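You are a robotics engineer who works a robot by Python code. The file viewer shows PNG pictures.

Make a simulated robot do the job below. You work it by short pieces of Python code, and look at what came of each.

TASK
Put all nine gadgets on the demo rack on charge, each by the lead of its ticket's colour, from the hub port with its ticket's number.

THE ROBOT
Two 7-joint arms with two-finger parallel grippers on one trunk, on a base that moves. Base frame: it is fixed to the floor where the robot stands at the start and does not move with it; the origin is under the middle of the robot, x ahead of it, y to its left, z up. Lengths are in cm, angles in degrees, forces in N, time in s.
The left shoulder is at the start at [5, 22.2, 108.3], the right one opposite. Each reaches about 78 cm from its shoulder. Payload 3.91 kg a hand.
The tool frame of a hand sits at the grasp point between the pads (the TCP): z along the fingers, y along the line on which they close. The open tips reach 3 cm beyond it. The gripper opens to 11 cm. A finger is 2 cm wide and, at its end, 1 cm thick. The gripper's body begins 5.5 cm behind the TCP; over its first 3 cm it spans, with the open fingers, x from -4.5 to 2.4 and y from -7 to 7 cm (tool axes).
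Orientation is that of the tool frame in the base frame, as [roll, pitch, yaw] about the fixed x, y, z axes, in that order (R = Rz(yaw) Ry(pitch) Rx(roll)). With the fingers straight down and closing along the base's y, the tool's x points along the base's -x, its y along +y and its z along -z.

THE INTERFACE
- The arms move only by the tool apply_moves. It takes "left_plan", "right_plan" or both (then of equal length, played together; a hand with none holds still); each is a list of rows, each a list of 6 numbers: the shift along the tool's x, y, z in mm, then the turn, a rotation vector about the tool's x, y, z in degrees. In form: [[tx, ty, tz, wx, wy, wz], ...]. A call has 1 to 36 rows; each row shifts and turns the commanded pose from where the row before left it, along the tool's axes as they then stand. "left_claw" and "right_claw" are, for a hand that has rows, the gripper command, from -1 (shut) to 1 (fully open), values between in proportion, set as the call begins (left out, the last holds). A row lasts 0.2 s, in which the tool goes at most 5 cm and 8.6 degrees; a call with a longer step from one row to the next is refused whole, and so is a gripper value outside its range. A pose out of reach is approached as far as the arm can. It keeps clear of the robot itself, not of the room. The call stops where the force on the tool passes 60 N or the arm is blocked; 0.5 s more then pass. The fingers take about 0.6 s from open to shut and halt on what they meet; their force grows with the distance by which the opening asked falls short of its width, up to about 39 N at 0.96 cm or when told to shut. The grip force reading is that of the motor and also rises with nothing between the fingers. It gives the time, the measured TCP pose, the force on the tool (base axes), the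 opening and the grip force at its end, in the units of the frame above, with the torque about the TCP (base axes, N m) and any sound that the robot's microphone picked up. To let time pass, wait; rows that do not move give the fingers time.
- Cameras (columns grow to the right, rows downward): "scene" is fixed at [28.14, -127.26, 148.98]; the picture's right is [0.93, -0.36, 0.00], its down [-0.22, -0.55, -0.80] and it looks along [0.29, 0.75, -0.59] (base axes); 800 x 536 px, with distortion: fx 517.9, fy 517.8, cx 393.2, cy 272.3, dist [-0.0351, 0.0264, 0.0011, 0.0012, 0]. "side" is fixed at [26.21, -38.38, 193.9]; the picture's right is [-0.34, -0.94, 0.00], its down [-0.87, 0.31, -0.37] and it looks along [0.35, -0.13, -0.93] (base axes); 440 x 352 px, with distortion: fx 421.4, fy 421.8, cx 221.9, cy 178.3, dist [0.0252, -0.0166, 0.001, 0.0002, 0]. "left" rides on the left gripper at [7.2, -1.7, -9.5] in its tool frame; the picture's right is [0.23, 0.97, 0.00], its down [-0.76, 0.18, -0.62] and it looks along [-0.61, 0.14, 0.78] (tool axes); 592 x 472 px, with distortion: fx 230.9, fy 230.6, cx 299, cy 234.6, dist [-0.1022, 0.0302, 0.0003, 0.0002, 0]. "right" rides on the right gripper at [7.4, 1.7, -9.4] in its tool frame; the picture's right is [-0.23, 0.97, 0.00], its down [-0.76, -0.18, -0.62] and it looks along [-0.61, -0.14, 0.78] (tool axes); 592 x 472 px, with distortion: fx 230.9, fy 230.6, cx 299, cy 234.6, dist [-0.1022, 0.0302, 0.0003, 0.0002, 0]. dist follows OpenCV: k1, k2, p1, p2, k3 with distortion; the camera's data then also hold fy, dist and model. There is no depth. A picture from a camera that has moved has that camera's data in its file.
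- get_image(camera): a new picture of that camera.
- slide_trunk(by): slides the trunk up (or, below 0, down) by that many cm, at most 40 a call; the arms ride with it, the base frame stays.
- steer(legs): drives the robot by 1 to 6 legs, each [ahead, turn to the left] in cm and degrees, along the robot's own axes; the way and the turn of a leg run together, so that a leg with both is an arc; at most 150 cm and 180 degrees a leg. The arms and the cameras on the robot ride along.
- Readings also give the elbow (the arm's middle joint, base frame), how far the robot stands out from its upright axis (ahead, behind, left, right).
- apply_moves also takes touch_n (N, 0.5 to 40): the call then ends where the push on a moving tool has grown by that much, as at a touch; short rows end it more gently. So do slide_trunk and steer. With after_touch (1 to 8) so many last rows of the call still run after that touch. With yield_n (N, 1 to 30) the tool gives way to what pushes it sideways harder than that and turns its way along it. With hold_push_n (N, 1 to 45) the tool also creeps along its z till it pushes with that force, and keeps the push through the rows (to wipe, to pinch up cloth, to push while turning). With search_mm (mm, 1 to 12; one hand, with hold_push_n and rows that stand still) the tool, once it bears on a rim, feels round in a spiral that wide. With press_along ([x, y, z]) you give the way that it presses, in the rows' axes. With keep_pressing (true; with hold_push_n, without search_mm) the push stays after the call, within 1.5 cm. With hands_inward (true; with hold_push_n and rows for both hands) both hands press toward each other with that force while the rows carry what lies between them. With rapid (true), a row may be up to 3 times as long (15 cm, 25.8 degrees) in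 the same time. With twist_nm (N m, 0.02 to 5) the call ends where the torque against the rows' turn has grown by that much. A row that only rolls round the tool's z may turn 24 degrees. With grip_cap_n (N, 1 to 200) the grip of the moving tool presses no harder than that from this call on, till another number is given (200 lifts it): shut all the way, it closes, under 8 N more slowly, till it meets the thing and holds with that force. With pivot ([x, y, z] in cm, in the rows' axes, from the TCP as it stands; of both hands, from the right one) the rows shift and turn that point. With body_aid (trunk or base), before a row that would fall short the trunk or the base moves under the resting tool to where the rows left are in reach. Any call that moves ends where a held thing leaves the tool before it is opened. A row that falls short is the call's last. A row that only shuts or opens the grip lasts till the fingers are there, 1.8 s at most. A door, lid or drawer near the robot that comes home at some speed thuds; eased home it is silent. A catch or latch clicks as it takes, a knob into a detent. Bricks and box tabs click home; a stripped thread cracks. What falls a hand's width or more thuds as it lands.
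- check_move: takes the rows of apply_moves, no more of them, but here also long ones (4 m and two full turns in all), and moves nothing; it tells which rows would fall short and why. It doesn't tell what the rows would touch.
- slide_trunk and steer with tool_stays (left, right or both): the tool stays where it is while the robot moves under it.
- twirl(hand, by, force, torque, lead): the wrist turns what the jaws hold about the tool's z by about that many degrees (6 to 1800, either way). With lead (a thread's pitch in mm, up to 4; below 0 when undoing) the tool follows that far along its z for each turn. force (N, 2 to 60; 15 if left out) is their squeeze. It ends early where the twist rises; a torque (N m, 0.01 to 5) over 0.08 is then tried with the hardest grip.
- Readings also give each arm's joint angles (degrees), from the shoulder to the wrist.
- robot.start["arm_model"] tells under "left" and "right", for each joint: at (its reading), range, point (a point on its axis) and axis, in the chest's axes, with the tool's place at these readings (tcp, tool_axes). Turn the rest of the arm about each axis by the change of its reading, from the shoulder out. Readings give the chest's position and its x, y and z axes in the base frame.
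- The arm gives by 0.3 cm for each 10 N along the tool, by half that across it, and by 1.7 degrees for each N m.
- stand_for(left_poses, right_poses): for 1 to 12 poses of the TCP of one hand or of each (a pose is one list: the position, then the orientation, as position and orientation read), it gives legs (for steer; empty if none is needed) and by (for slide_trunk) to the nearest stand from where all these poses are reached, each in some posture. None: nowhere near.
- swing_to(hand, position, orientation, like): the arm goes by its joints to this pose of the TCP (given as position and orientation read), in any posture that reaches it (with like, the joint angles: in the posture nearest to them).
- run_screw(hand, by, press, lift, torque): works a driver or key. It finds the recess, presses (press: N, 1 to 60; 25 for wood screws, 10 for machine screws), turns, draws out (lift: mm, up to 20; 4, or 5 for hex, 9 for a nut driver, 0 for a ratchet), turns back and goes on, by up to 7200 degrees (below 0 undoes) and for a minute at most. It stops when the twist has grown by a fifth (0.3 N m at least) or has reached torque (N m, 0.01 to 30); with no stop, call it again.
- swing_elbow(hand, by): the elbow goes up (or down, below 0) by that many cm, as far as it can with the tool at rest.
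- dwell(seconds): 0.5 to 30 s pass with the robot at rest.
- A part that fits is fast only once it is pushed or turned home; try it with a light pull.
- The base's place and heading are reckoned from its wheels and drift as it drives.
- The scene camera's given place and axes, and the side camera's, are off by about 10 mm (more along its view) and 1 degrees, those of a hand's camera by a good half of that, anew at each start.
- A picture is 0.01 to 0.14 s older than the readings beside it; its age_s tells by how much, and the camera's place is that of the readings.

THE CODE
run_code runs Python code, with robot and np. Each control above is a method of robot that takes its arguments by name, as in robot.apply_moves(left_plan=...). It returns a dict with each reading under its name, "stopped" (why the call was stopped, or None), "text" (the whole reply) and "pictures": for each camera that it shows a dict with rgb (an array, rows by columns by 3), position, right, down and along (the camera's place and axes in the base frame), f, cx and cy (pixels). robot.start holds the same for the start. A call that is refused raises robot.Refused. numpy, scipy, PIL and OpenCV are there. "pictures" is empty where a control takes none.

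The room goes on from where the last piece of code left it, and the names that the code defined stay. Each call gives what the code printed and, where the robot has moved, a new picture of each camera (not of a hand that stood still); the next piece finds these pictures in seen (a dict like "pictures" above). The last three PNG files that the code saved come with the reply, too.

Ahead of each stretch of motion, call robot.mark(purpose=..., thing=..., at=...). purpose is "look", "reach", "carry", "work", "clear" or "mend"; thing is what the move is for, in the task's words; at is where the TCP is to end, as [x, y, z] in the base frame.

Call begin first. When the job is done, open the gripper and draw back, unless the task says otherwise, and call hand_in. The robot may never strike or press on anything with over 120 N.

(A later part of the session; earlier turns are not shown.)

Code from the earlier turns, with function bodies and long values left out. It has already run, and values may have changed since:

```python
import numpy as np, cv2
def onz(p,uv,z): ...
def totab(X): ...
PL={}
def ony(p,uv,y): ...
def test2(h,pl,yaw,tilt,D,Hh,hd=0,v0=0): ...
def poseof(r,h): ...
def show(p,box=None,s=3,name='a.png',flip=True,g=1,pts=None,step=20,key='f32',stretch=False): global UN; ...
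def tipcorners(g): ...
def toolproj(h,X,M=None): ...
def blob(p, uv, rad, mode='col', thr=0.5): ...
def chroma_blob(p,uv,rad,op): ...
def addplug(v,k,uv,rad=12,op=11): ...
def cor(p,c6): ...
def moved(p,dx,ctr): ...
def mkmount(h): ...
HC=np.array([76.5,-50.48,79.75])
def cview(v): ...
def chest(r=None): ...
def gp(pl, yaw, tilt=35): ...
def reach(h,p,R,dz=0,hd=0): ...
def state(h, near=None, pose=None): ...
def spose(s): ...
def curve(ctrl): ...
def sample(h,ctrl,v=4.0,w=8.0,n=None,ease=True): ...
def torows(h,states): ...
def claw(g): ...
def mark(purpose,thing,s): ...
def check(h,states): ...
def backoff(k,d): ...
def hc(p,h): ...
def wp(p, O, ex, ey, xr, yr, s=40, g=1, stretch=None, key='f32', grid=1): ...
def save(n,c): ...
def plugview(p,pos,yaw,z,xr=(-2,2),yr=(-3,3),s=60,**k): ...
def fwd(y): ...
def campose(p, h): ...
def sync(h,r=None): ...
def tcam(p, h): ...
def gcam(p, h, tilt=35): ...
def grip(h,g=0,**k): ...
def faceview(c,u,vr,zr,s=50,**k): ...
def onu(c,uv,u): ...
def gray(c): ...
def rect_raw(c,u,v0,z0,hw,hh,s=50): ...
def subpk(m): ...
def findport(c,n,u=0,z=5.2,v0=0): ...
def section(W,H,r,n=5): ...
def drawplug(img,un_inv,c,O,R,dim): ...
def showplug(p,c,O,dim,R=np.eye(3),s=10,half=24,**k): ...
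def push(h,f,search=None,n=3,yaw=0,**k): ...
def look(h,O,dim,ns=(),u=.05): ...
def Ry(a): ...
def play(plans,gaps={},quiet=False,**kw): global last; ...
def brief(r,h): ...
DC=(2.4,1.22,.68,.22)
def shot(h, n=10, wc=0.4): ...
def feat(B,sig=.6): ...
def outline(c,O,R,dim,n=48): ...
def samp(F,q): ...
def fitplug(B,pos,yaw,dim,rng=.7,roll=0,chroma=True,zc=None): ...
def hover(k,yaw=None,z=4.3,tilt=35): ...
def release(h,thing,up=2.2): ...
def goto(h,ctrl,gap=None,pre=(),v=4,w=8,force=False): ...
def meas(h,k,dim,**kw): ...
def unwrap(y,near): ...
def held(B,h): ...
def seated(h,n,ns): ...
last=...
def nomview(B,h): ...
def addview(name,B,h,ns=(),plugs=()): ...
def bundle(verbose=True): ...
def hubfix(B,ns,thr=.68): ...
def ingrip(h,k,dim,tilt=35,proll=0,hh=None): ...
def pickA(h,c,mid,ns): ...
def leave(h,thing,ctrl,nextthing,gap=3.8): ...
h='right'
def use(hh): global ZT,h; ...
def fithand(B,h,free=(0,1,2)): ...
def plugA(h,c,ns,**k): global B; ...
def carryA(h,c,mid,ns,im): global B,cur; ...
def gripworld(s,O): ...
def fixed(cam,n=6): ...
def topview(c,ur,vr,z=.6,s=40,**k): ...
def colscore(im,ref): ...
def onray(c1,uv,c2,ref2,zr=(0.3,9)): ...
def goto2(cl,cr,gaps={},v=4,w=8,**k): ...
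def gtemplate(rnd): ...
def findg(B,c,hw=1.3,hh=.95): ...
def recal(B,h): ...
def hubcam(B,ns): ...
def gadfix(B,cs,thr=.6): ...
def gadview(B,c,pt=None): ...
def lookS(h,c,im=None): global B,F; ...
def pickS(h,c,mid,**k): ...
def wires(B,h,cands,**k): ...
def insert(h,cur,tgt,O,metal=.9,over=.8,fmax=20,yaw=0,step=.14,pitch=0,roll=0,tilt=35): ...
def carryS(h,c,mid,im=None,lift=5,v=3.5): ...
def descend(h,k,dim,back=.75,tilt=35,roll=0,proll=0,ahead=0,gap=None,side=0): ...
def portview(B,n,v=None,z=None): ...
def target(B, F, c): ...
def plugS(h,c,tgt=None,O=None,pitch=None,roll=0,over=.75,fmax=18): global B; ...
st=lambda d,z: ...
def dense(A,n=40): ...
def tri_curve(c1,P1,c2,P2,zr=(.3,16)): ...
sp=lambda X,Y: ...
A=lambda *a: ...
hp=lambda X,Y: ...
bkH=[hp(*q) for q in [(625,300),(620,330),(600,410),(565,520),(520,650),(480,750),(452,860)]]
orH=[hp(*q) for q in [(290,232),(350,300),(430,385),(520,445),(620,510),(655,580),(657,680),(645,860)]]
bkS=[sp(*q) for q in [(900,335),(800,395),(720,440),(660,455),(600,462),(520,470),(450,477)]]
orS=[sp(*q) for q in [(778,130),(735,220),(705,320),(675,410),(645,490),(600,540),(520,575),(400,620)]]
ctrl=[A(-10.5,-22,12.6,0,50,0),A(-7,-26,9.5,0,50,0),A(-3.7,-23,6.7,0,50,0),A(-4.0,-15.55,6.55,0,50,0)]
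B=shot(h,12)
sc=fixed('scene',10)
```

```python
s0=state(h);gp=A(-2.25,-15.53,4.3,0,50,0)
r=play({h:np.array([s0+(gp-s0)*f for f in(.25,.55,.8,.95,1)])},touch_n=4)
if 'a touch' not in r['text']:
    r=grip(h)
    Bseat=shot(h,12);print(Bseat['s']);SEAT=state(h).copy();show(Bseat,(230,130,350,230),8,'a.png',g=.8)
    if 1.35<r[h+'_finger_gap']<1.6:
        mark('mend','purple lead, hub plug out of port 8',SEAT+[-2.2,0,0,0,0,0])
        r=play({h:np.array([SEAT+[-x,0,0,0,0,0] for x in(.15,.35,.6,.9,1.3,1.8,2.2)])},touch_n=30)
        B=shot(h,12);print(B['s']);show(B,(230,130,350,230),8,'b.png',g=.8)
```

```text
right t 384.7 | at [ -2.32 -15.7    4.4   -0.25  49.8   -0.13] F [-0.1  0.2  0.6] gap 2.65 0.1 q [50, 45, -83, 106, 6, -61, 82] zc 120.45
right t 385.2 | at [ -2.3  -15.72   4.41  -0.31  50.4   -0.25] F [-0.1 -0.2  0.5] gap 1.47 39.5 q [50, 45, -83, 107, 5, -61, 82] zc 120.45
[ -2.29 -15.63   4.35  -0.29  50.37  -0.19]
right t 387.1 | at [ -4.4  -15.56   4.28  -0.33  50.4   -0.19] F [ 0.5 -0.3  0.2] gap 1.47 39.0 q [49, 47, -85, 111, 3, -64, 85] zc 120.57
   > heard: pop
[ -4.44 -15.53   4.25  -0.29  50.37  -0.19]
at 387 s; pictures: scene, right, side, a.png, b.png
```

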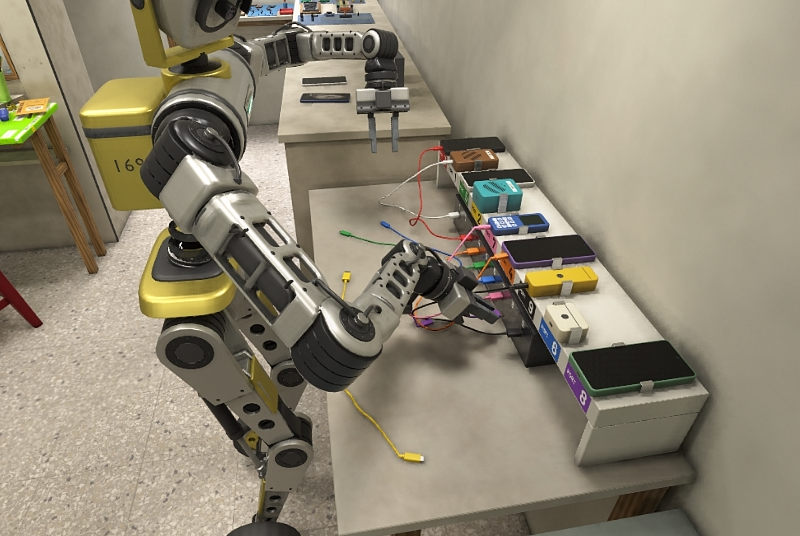

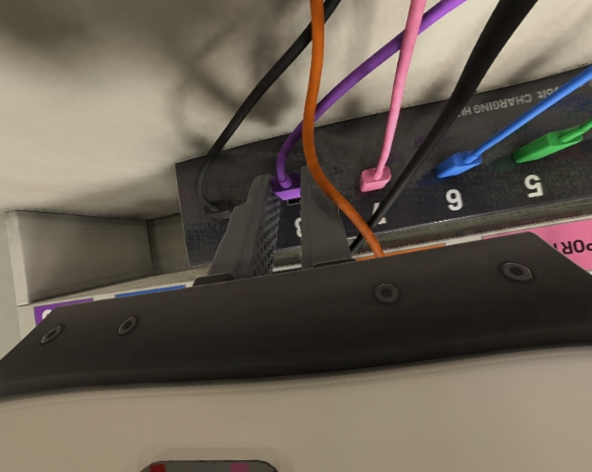

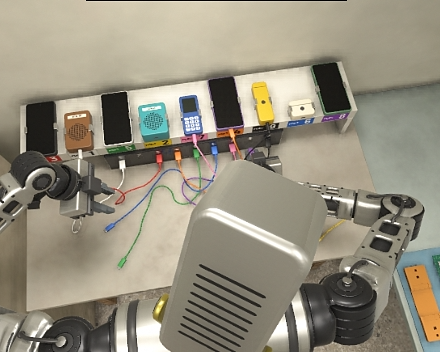

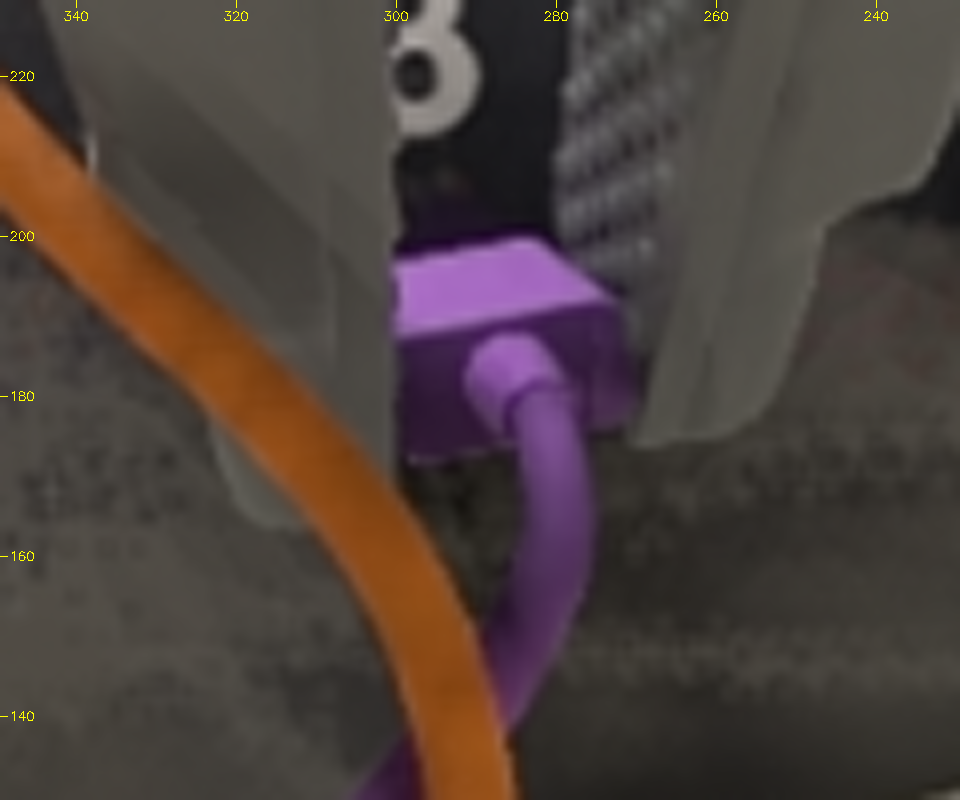

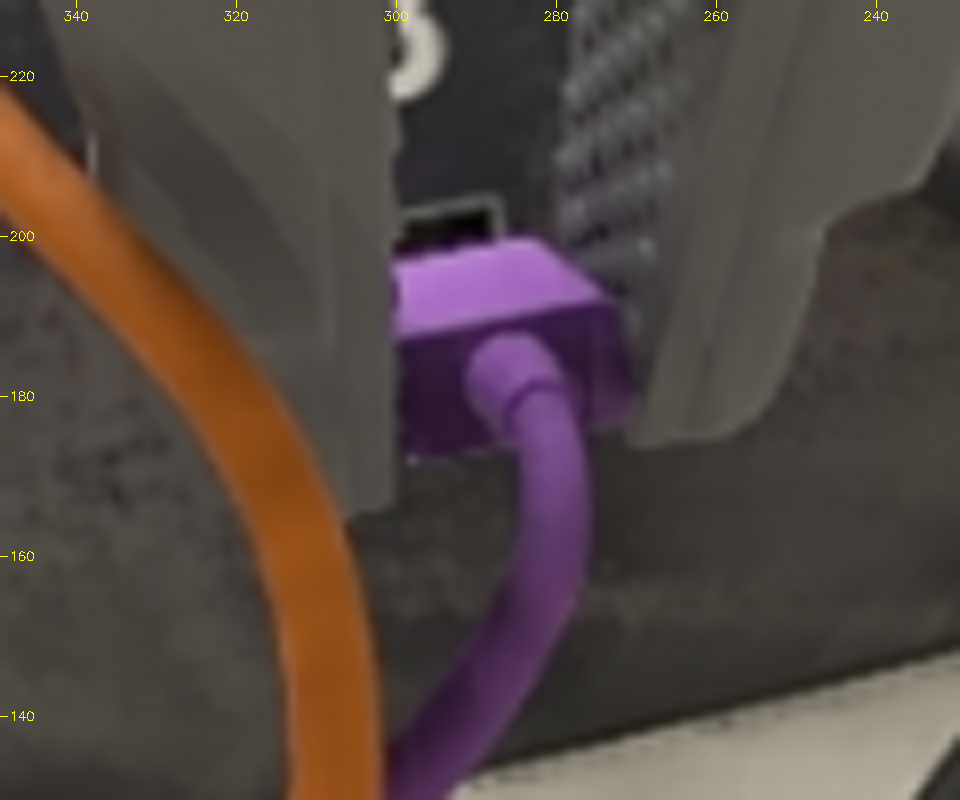

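```python
Bout=B;OUT=state(h).copy();Qout=np.array(last[h+'_joints']) if h+'_joints' in last else None
ctrl=[A(-4.6,-16,7.3,0,50,0),A(-5,-25,8,0,50,0),A(-9,-37,12,0,50,0)]
S=sample(h,ctrl,v=1.0,ease=False);cc=check(h,S)
mark('mend','purple lead, draw it out of the tangle',ctrl[-1])
if 'every row' in cc['text']: r=play({h:S},touch_n=4)
sc=fixed('scene',10);show(sc,(330,205,560,380),5,'a.png',flip=False,g=.8)
sd=fixed('side',10);show(sd,(95,120,325,275),5,'b.png',flip=False,g=.8)
BL=shot('left');show(BL,(250,100,410,290),5,'c.png',g=.8)
```

```text
check: every row is in reach
right t 397.1 | at [ -8.8  -37.1   12.09  -0.25  50.3   -0.13] F [ 0.3  1.1 -0.2] gap 1.47 39.0 q [49, 89, -78, 119, 20, -31, 72] zc 120.57
at 397 s; pictures: scene, right, side, a.png, b.png, c.png
```

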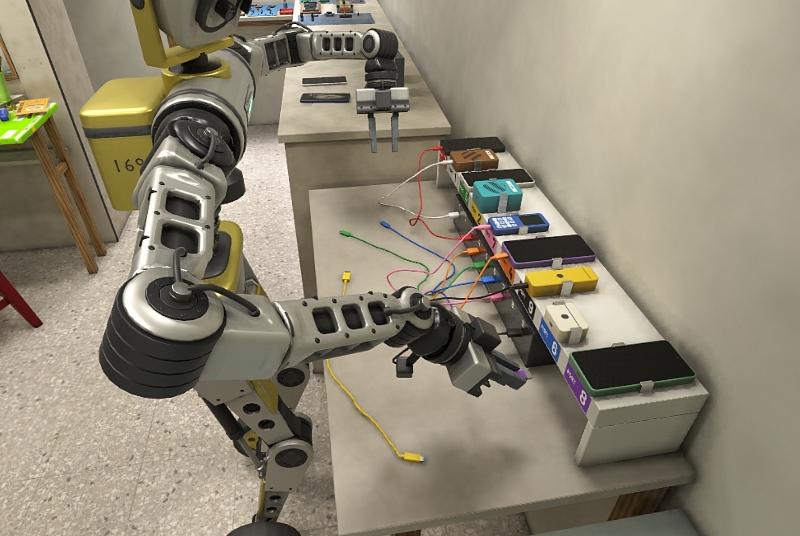

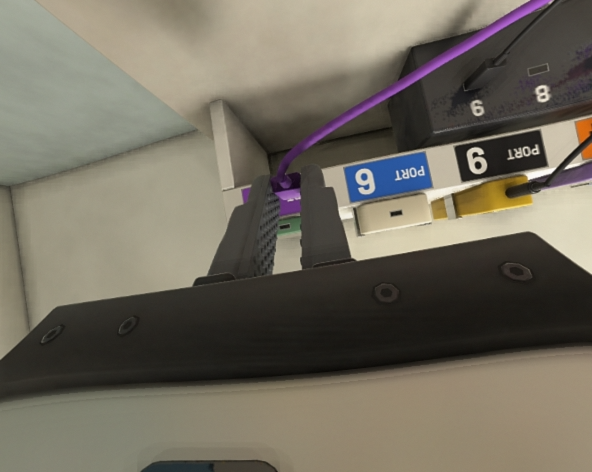

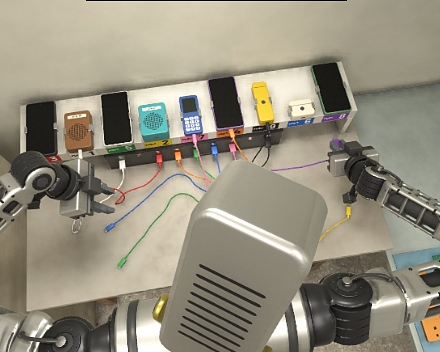

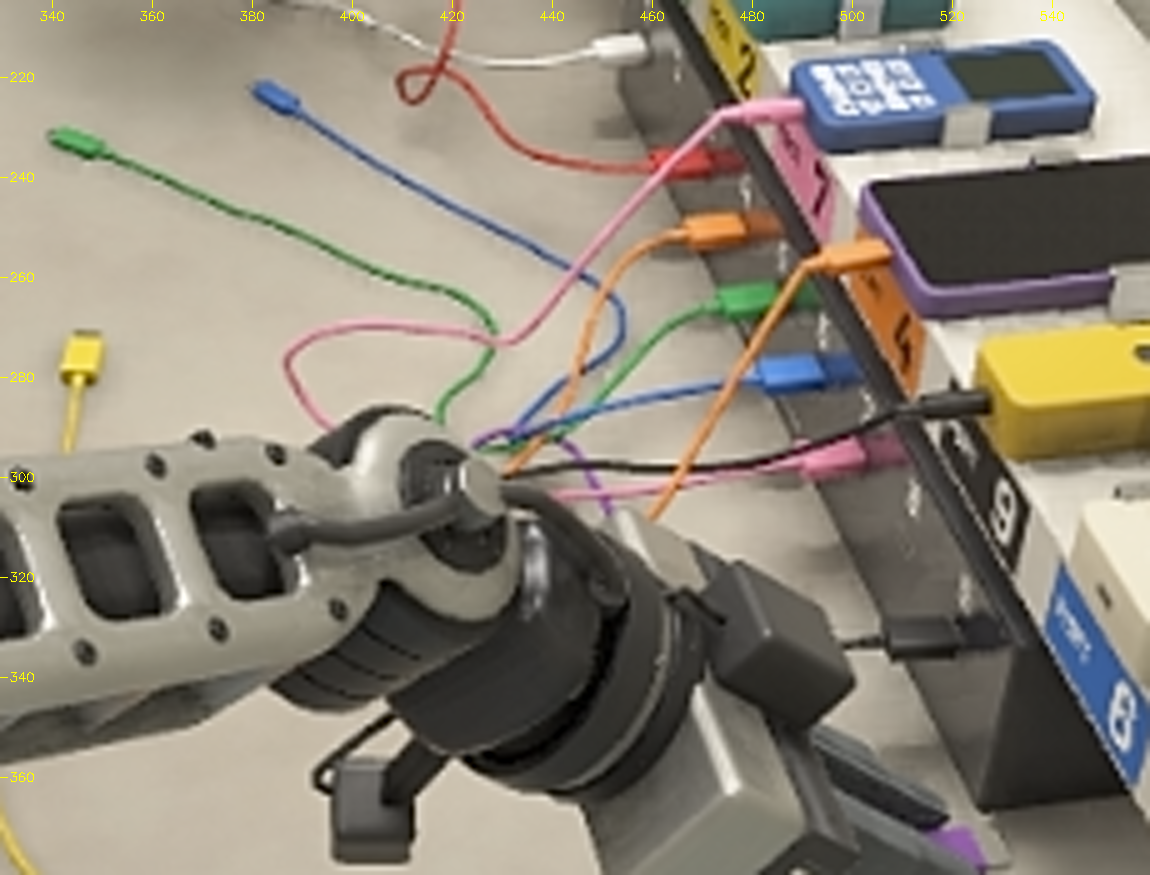

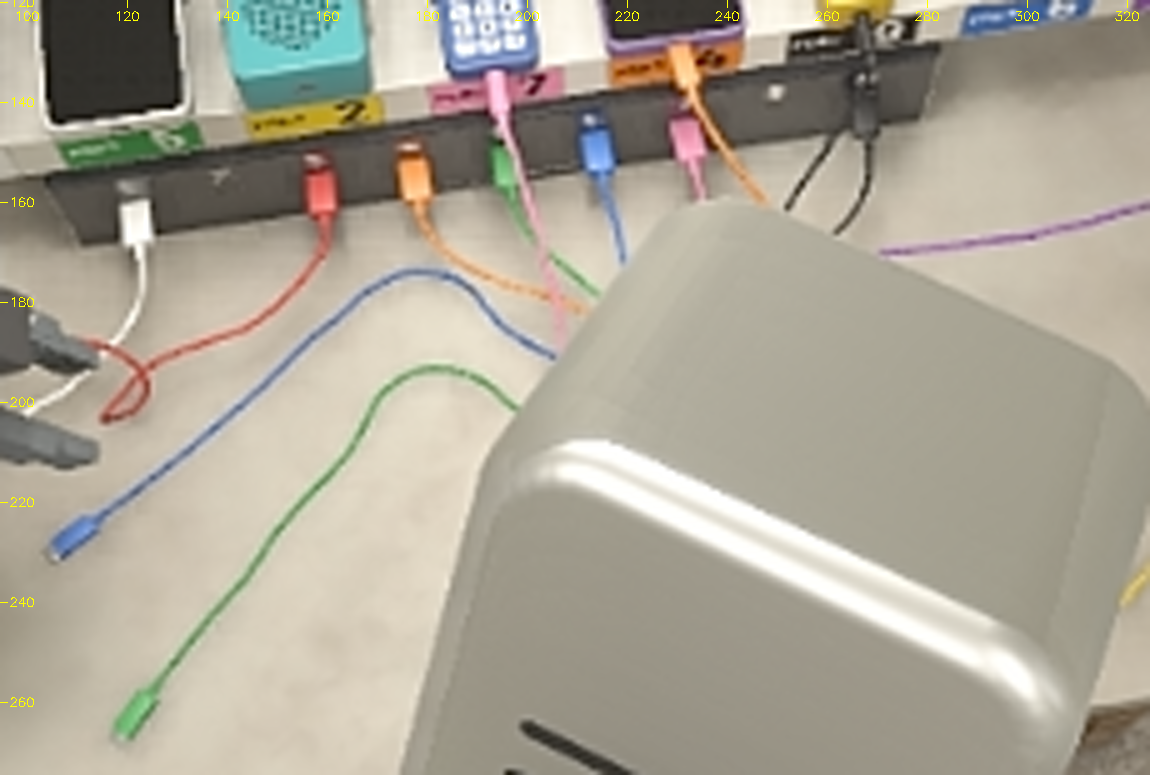

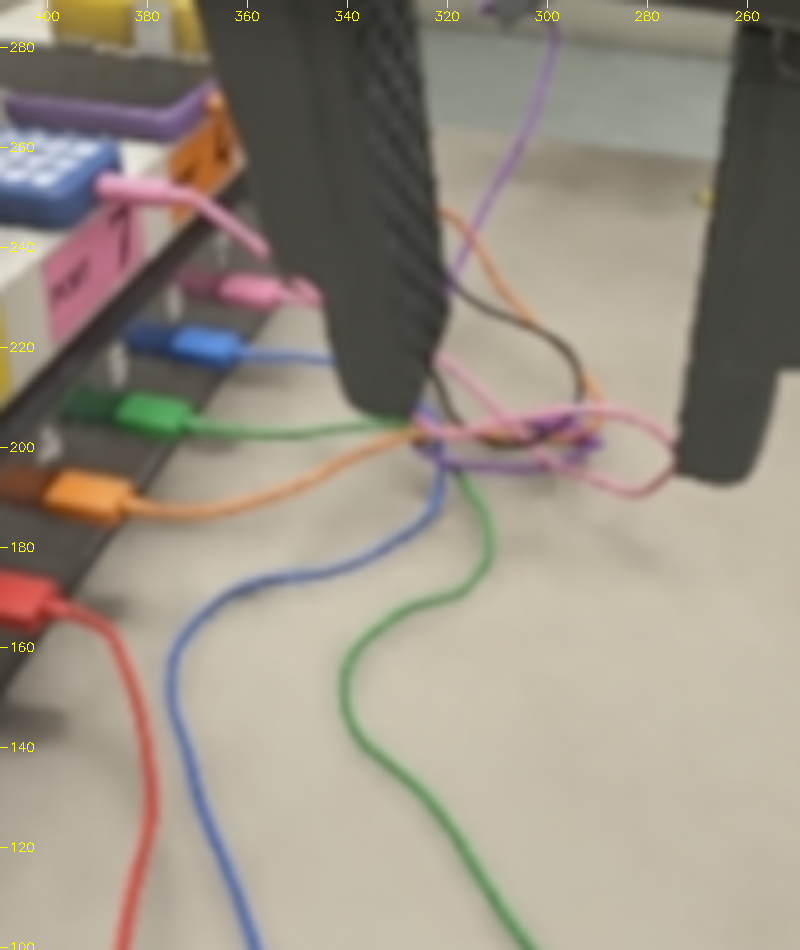

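```python
ctrl=[A(-11,-49,19,0,48,0)]
S=sample(h,ctrl,v=.5,ease=False);cc=check(h,S)
mark('mend','purple lead, draw it out of the tangle',ctrl[-1])
if 'every row' in cc['text']: r=play({h:S},touch_n=4)
def views():
    global sc,sd,BL
    sc=fixed('scene',10);show(sc,(330,205,560,380),5,'a.png',flip=False,g=.8)
    sd=fixed('side',10);show(sd,(95,120,375,275),4,'b.png',flip=False,g=.8)
    BL=shot('left');show(BL,(250,100,410,290),5,'c.png',g=.8)
views()
```

```text
check: every row is in reach
right t 403.4 | at [-10.99 -48.87  19.06  -0.17  48.    -0.07] F [-0.3  0.4 -0.8] gap 1.47 39.1 q [48, 104, -68, 108, 84, -22, 11] zc 120.26
at 403 s; pictures: scene, right, side, a.png, b.png, c.png
```

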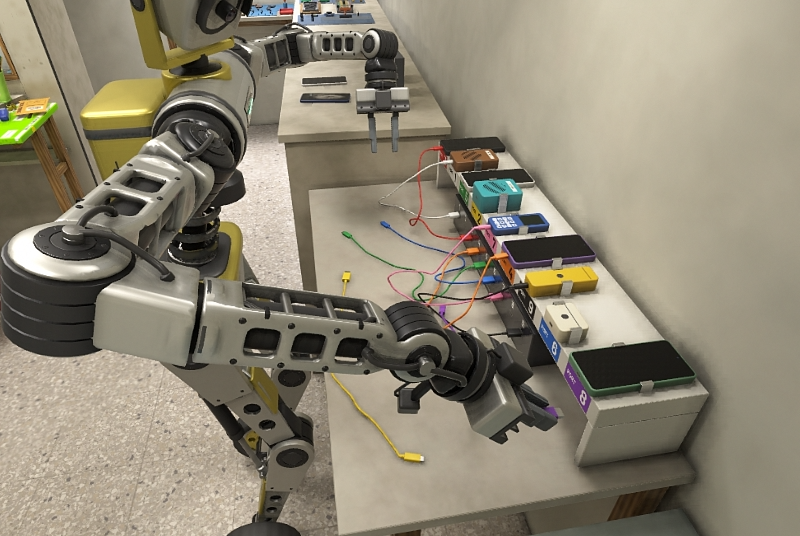

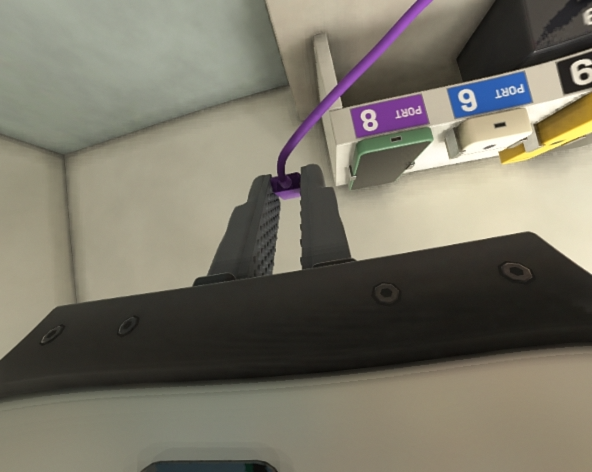

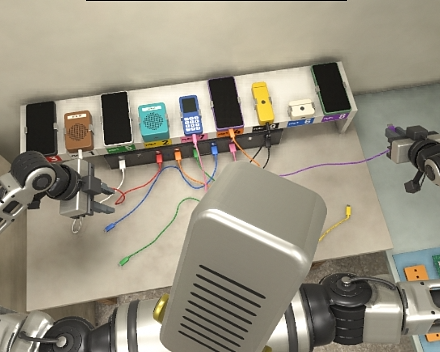

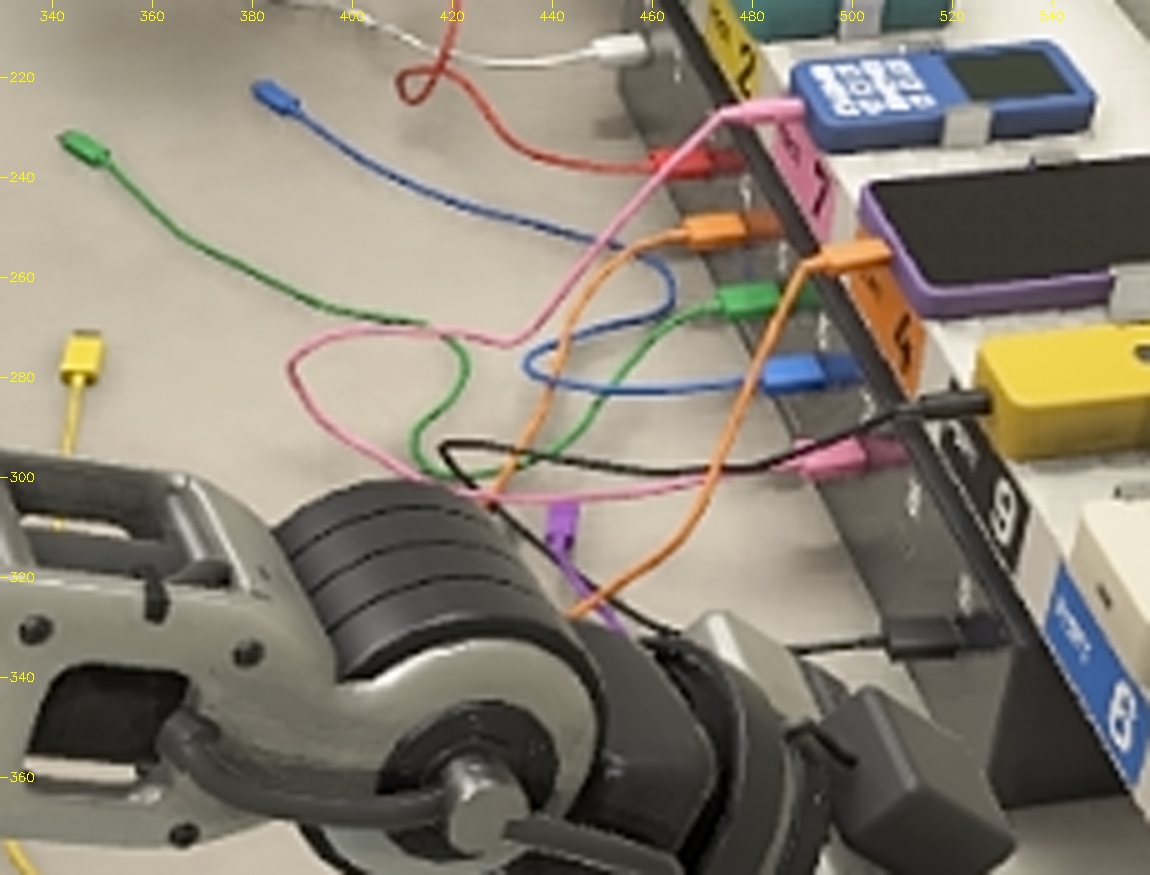

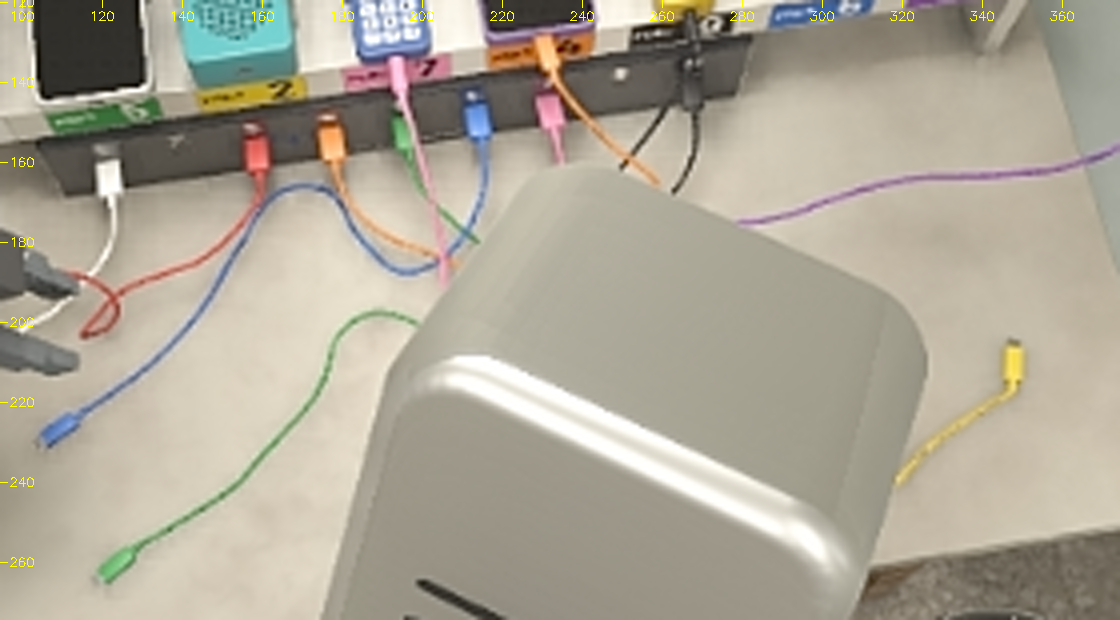

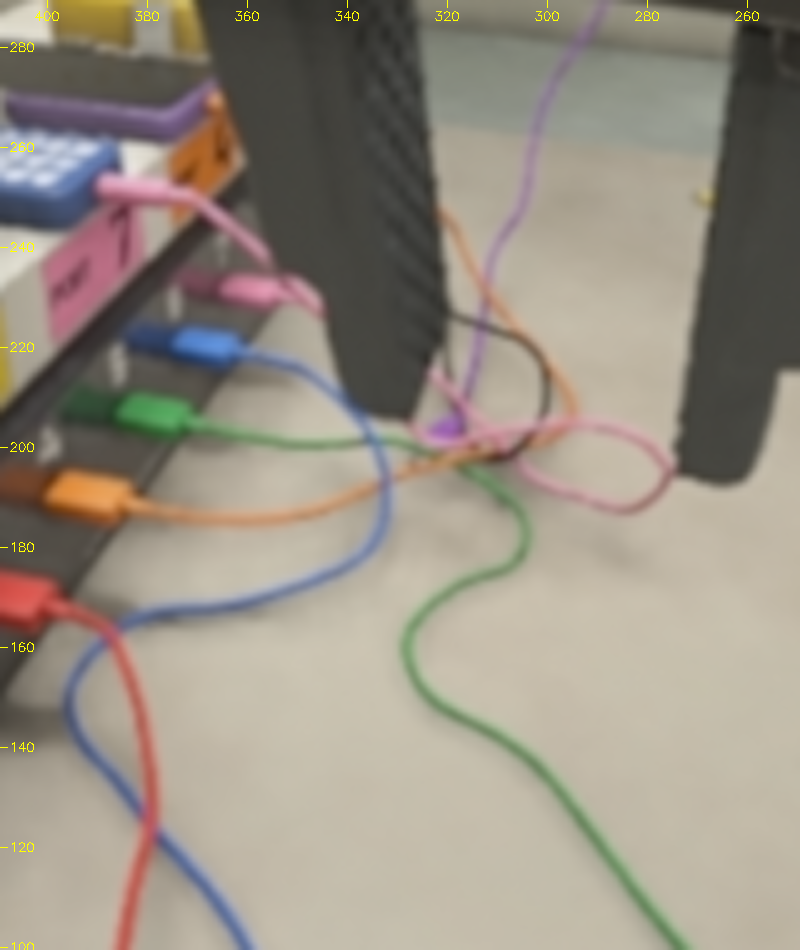

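```python
ctrl=[A(-12,-53,28,-5,42,0),A(-15,-52,38,-10,36,0)]
S=sample(h,ctrl,v=.6,ease=False);cc=check(h,S);print(len(S))
mark('mend','purple lead, draw it out of the tangle',ctrl[-1])
if 'every row' in cc['text']: r=play({h:S},touch_n=4);views()
```

```text
check: every row is in reach
34
right t 411.7 | at [-15.01 -51.85  38.12 -10.18  36.    -0.24] F [-0.5  0.6  0.1] gap 1.47 39.4 q [56, 102, -32, 100, 93, -78, 12] zc 120.43
at 413 s; pictures: scene, right, side, a.png, b.png, c.png
```

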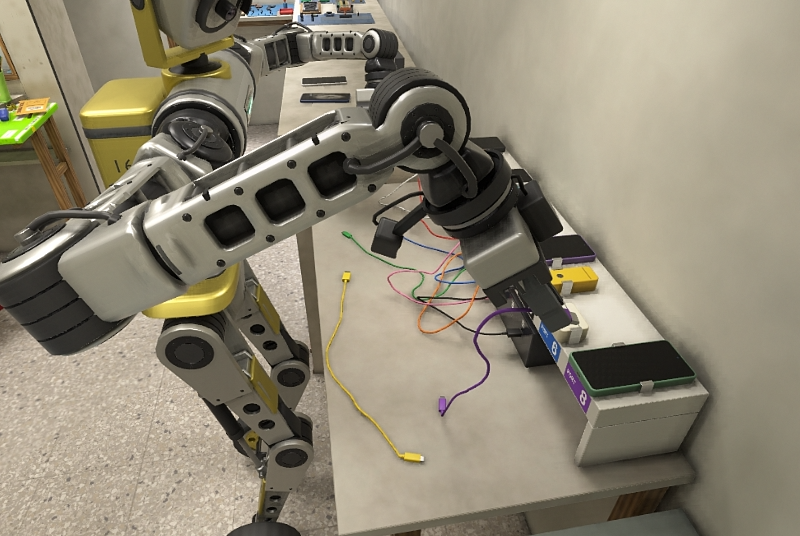

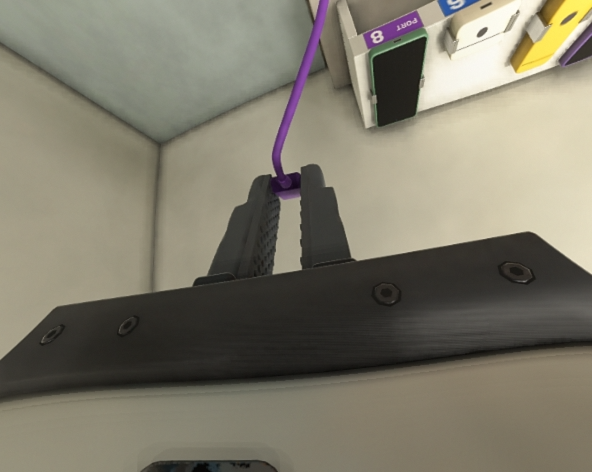

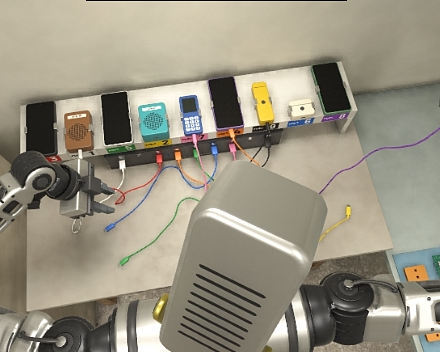

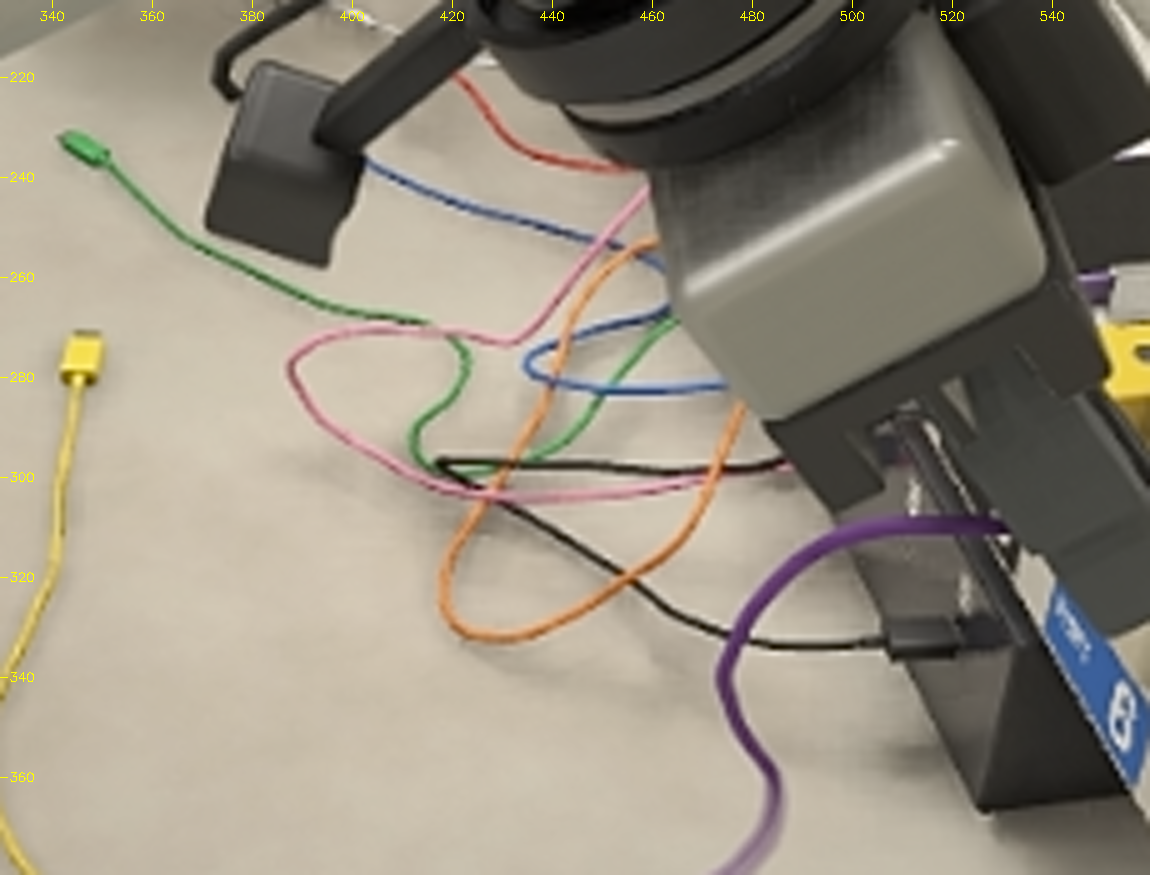

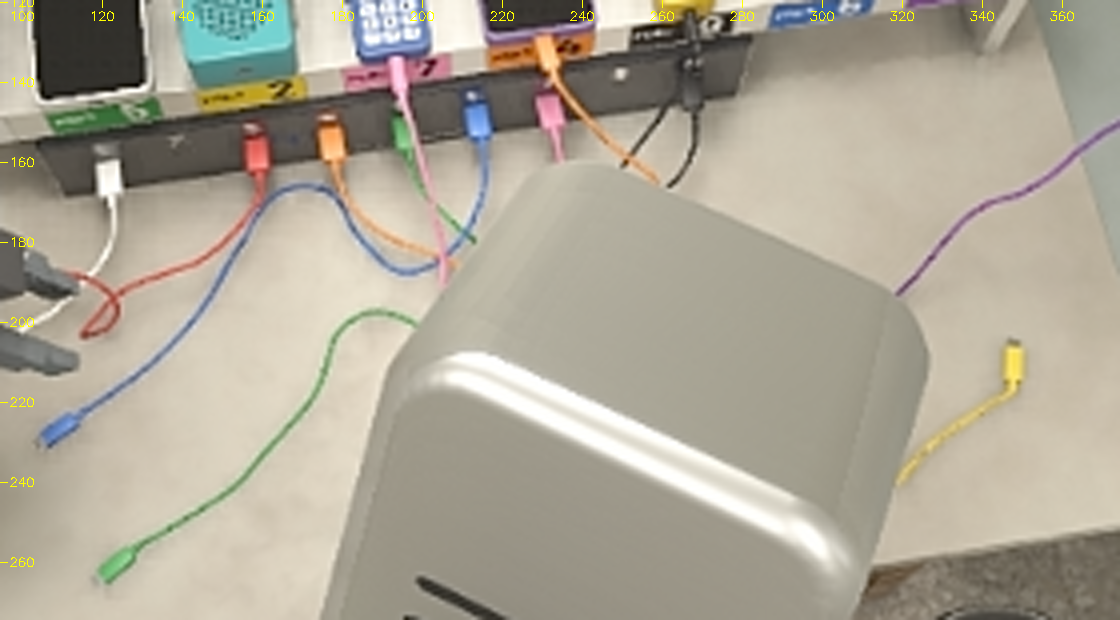

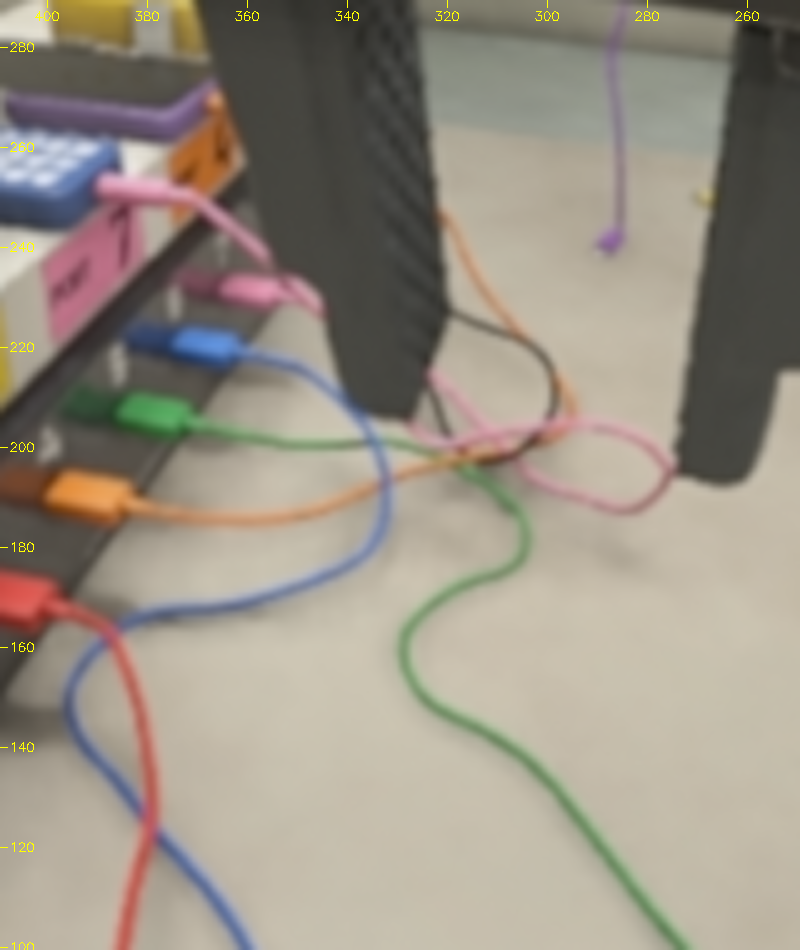

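```python
ctrl=[A(-11,-50,24,-5,44,0),A(-6.5,-44,11,0,50,0),A(-5,-29,8,0,50,0),A(-4.5,-21,7.4,0,50,0),A(-4.5,-15.3,7,0,50,0),OUT]
print(np.round(sample(h,ctrl,v=3),1))
mark('carry','purple lead, hub plug to port 8',OUT)
r=goto(h,ctrl,v=3)
B=shot(h,12);print(B['s'],Bout['s'])
save('a.png',np.hstack([show(X,(250,150,330,230),8,None,g=.7) for X in(Bout,B)]))
sc=fixed('scene',10);show(sc,(330,240,560,480),4,'b.png',flip=False,g=.8)
```

```text
[[-14.8 -51.9  37.2  -9.7  36.5   0. ]
 [-14.2 -51.6  35.2  -9.   37.6   0. ]
 [-13.4 -51.1  32.5  -8.   39.1   0. ]
 [-12.6 -50.5  29.8  -7.   40.6   0. ]
 [-11.8 -49.9  27.1  -6.1  42.1   0. ]
 [-11.  -49.1  24.4  -5.1  43.5   0. ]
 [-10.1 -48.1  21.8  -4.1  44.8   0. ]
 [ -9.3 -47.   19.2  -3.2  46.1   0. ]
 [ -8.5 -45.6  16.8  -2.3  47.2   0. ]
 [ -7.7 -43.9  14.6  -1.5  48.1   0. ]
 [ -7.  -41.8  12.7  -0.9  48.9   0. ]
 [ -6.4 -39.4  11.2  -0.5  49.4   0. ]
 [ -5.9 -36.8  10.   -0.2  49.8   0. ]
 [ -5.5 -34.    9.1  -0.   50.    0. ]
 [ -5.3 -31.2   8.6  -0.   50.    0. ]
 [ -5.  -28.3   8.1   0.   50.    0. ]
 [ -4.8 -25.4   7.8   0.   50.    0. ]
 [ -4.6 -22.6   7.5   0.   50.    0. ]
 [ -4.6 -19.7   7.3   0.   50.    0. ]
 [ -4.5 -16.8   6.7   0.   50.    0. ]
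 [ -4.5 -15.6   5.2   0.   50.    0. ]
 [ -4.4 -15.5   4.3   0.   50.    0. ]]
right t 417.4 | at [ -4.43 -15.32   4.48  -0.05  49.9   -0.13] F [ 0.2 -0.1 -0.4] gap 1.47 38.9 q [40, 46, -74, 111, 2, -64, 77] zc 120.56
[ -4.47 -15.44   4.32  -0.03  49.96  -0.07] [ -4.44 -15.53   4.25  -0.29  50.37  -0.19]
at 417 s; pictures: scene, right, side, a.png, b.png
```

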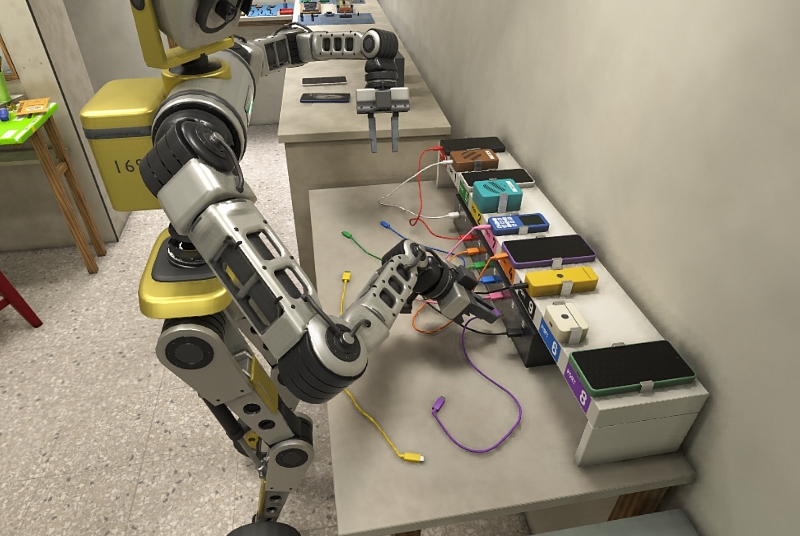

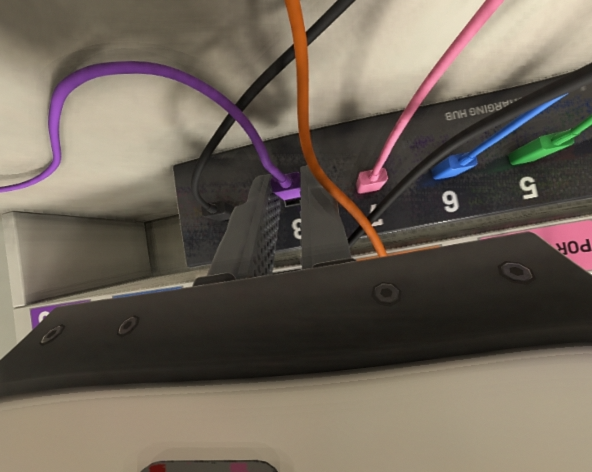

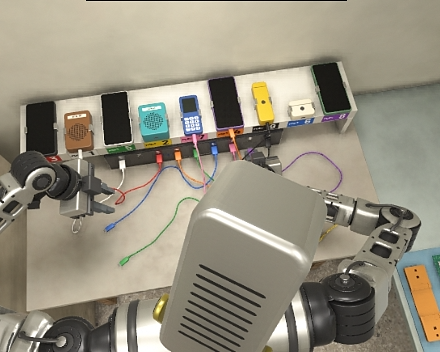

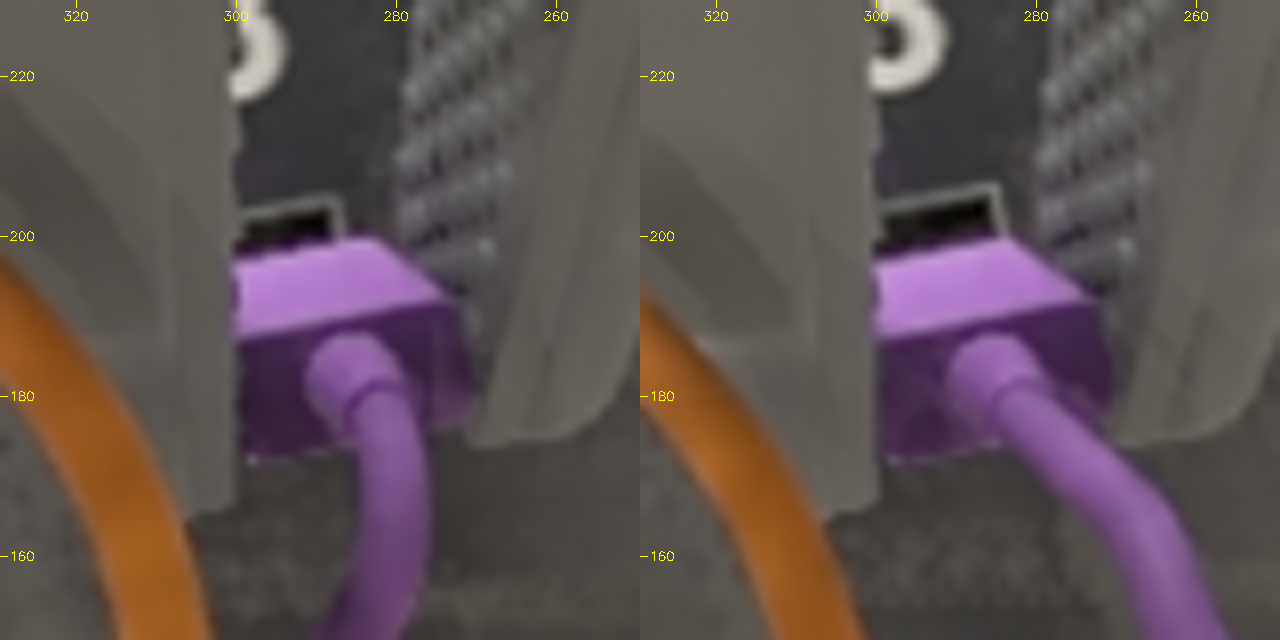

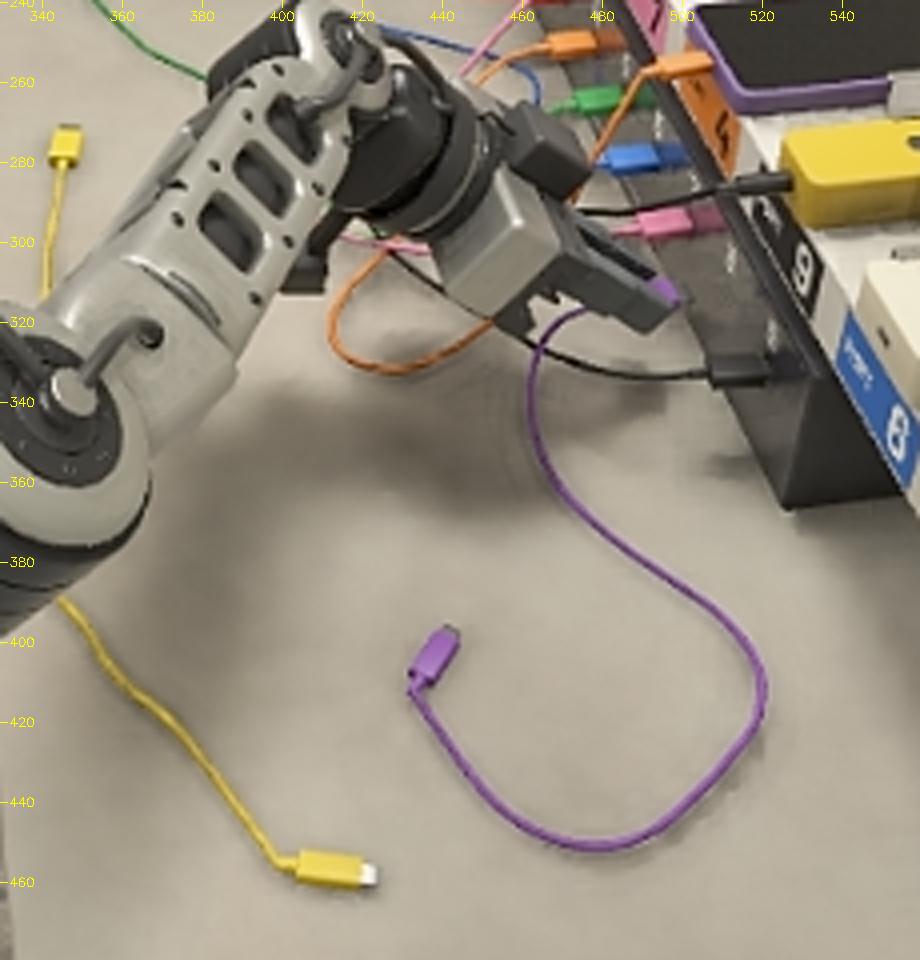

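```python
kw=dict(g=.7,grid=.25)
save('a.png',np.hstack([faceview(Bseat,-.3,(-17,-14.4),(4,7.6),160,**kw),faceview(Bseat,-2.7,(-17,-14.4),(4,7.6),160,**kw)]))
save('b.png',np.hstack([faceview(Bout,-.3,(-17,-14.4),(4,7.6),160,**kw),faceview(B,-.3,(-17,-14.4),(4,7.6),160,**kw)]))
print(Bseat['s'],Bout['s'],B['s'],state(h))
```

```text
[ -2.29 -15.63   4.35  -0.29  50.37  -0.19] [ -4.44 -15.53   4.25  -0.29  50.37  -0.19] [ -4.47 -15.44   4.32  -0.03  49.96  -0.07] [ -4.45 -15.53   4.3    0.    50.     0.  ]
at 417 s; pictures: a.png, b.png
```

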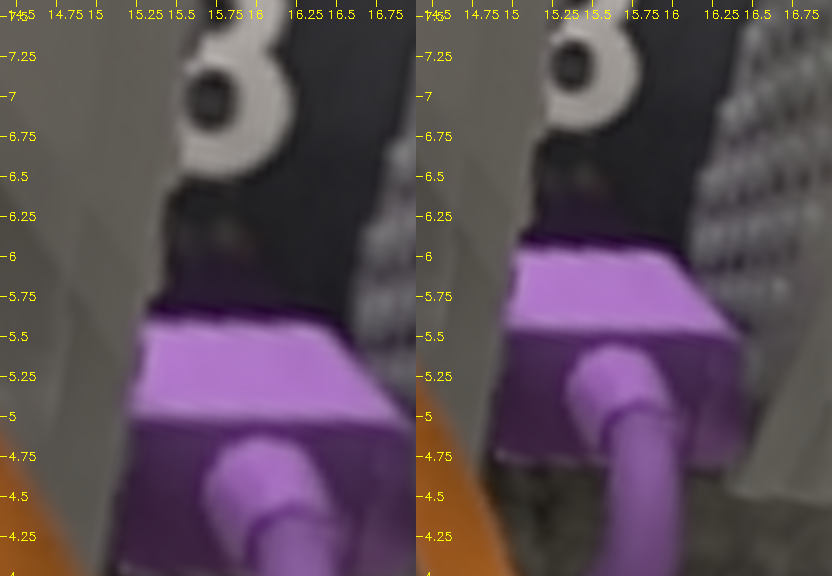

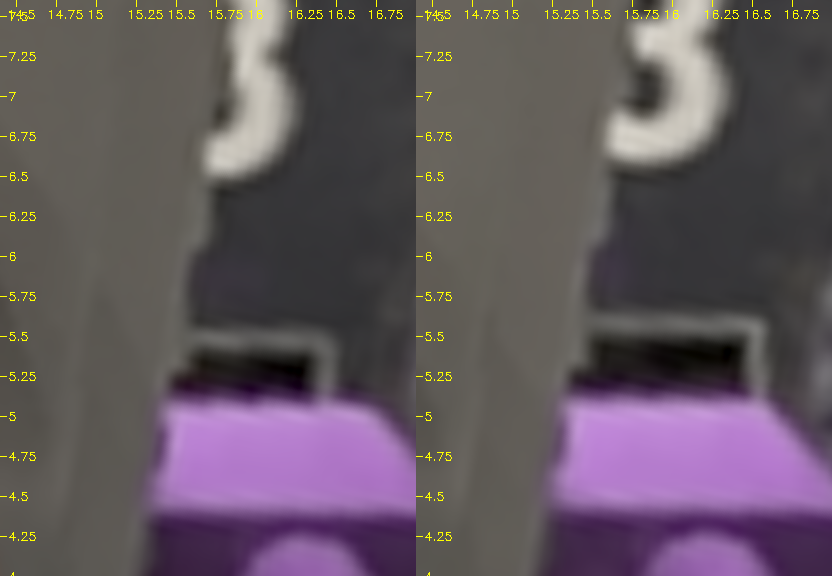

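```python
mark('work','purple lead, hub plug into port 8',SEAT)
ok=insert(h,B['s'],[-.3,-15.74,4.42+.84],[1.99,0,.84],tilt=50.3,over=.7)
B=shot(h,12);print(ok,B['s'])
save('a.png',np.hstack([show(X,(250,150,330,230),8,None,g=.7) for X in(Bseat,B)]))
sc=fixed('scene',10);p,y,im=fitplug(sc,totab(onz(sc,(438.5,404),HC[2]+.5))[:2],52,DC);print(p,y);PL['puS']=(p,y);save('b.png',im)
```

```text
right t 421.6 | at [ -2.08 -15.64   4.31   0.4   49.8    0.  ] F [ 0.   1.4 -0.7] gap 1.47 39.0 q [43, 44, -74, 106, 5, -61, 75] zc 120.6
   > heard: snap
True [ -2.1  -15.74   4.35   0.29  49.83  -0.01]
[-17.58 -30.53] 47.732157546493106
at 422 s; pictures: scene, right, side, a.png, b.png
```

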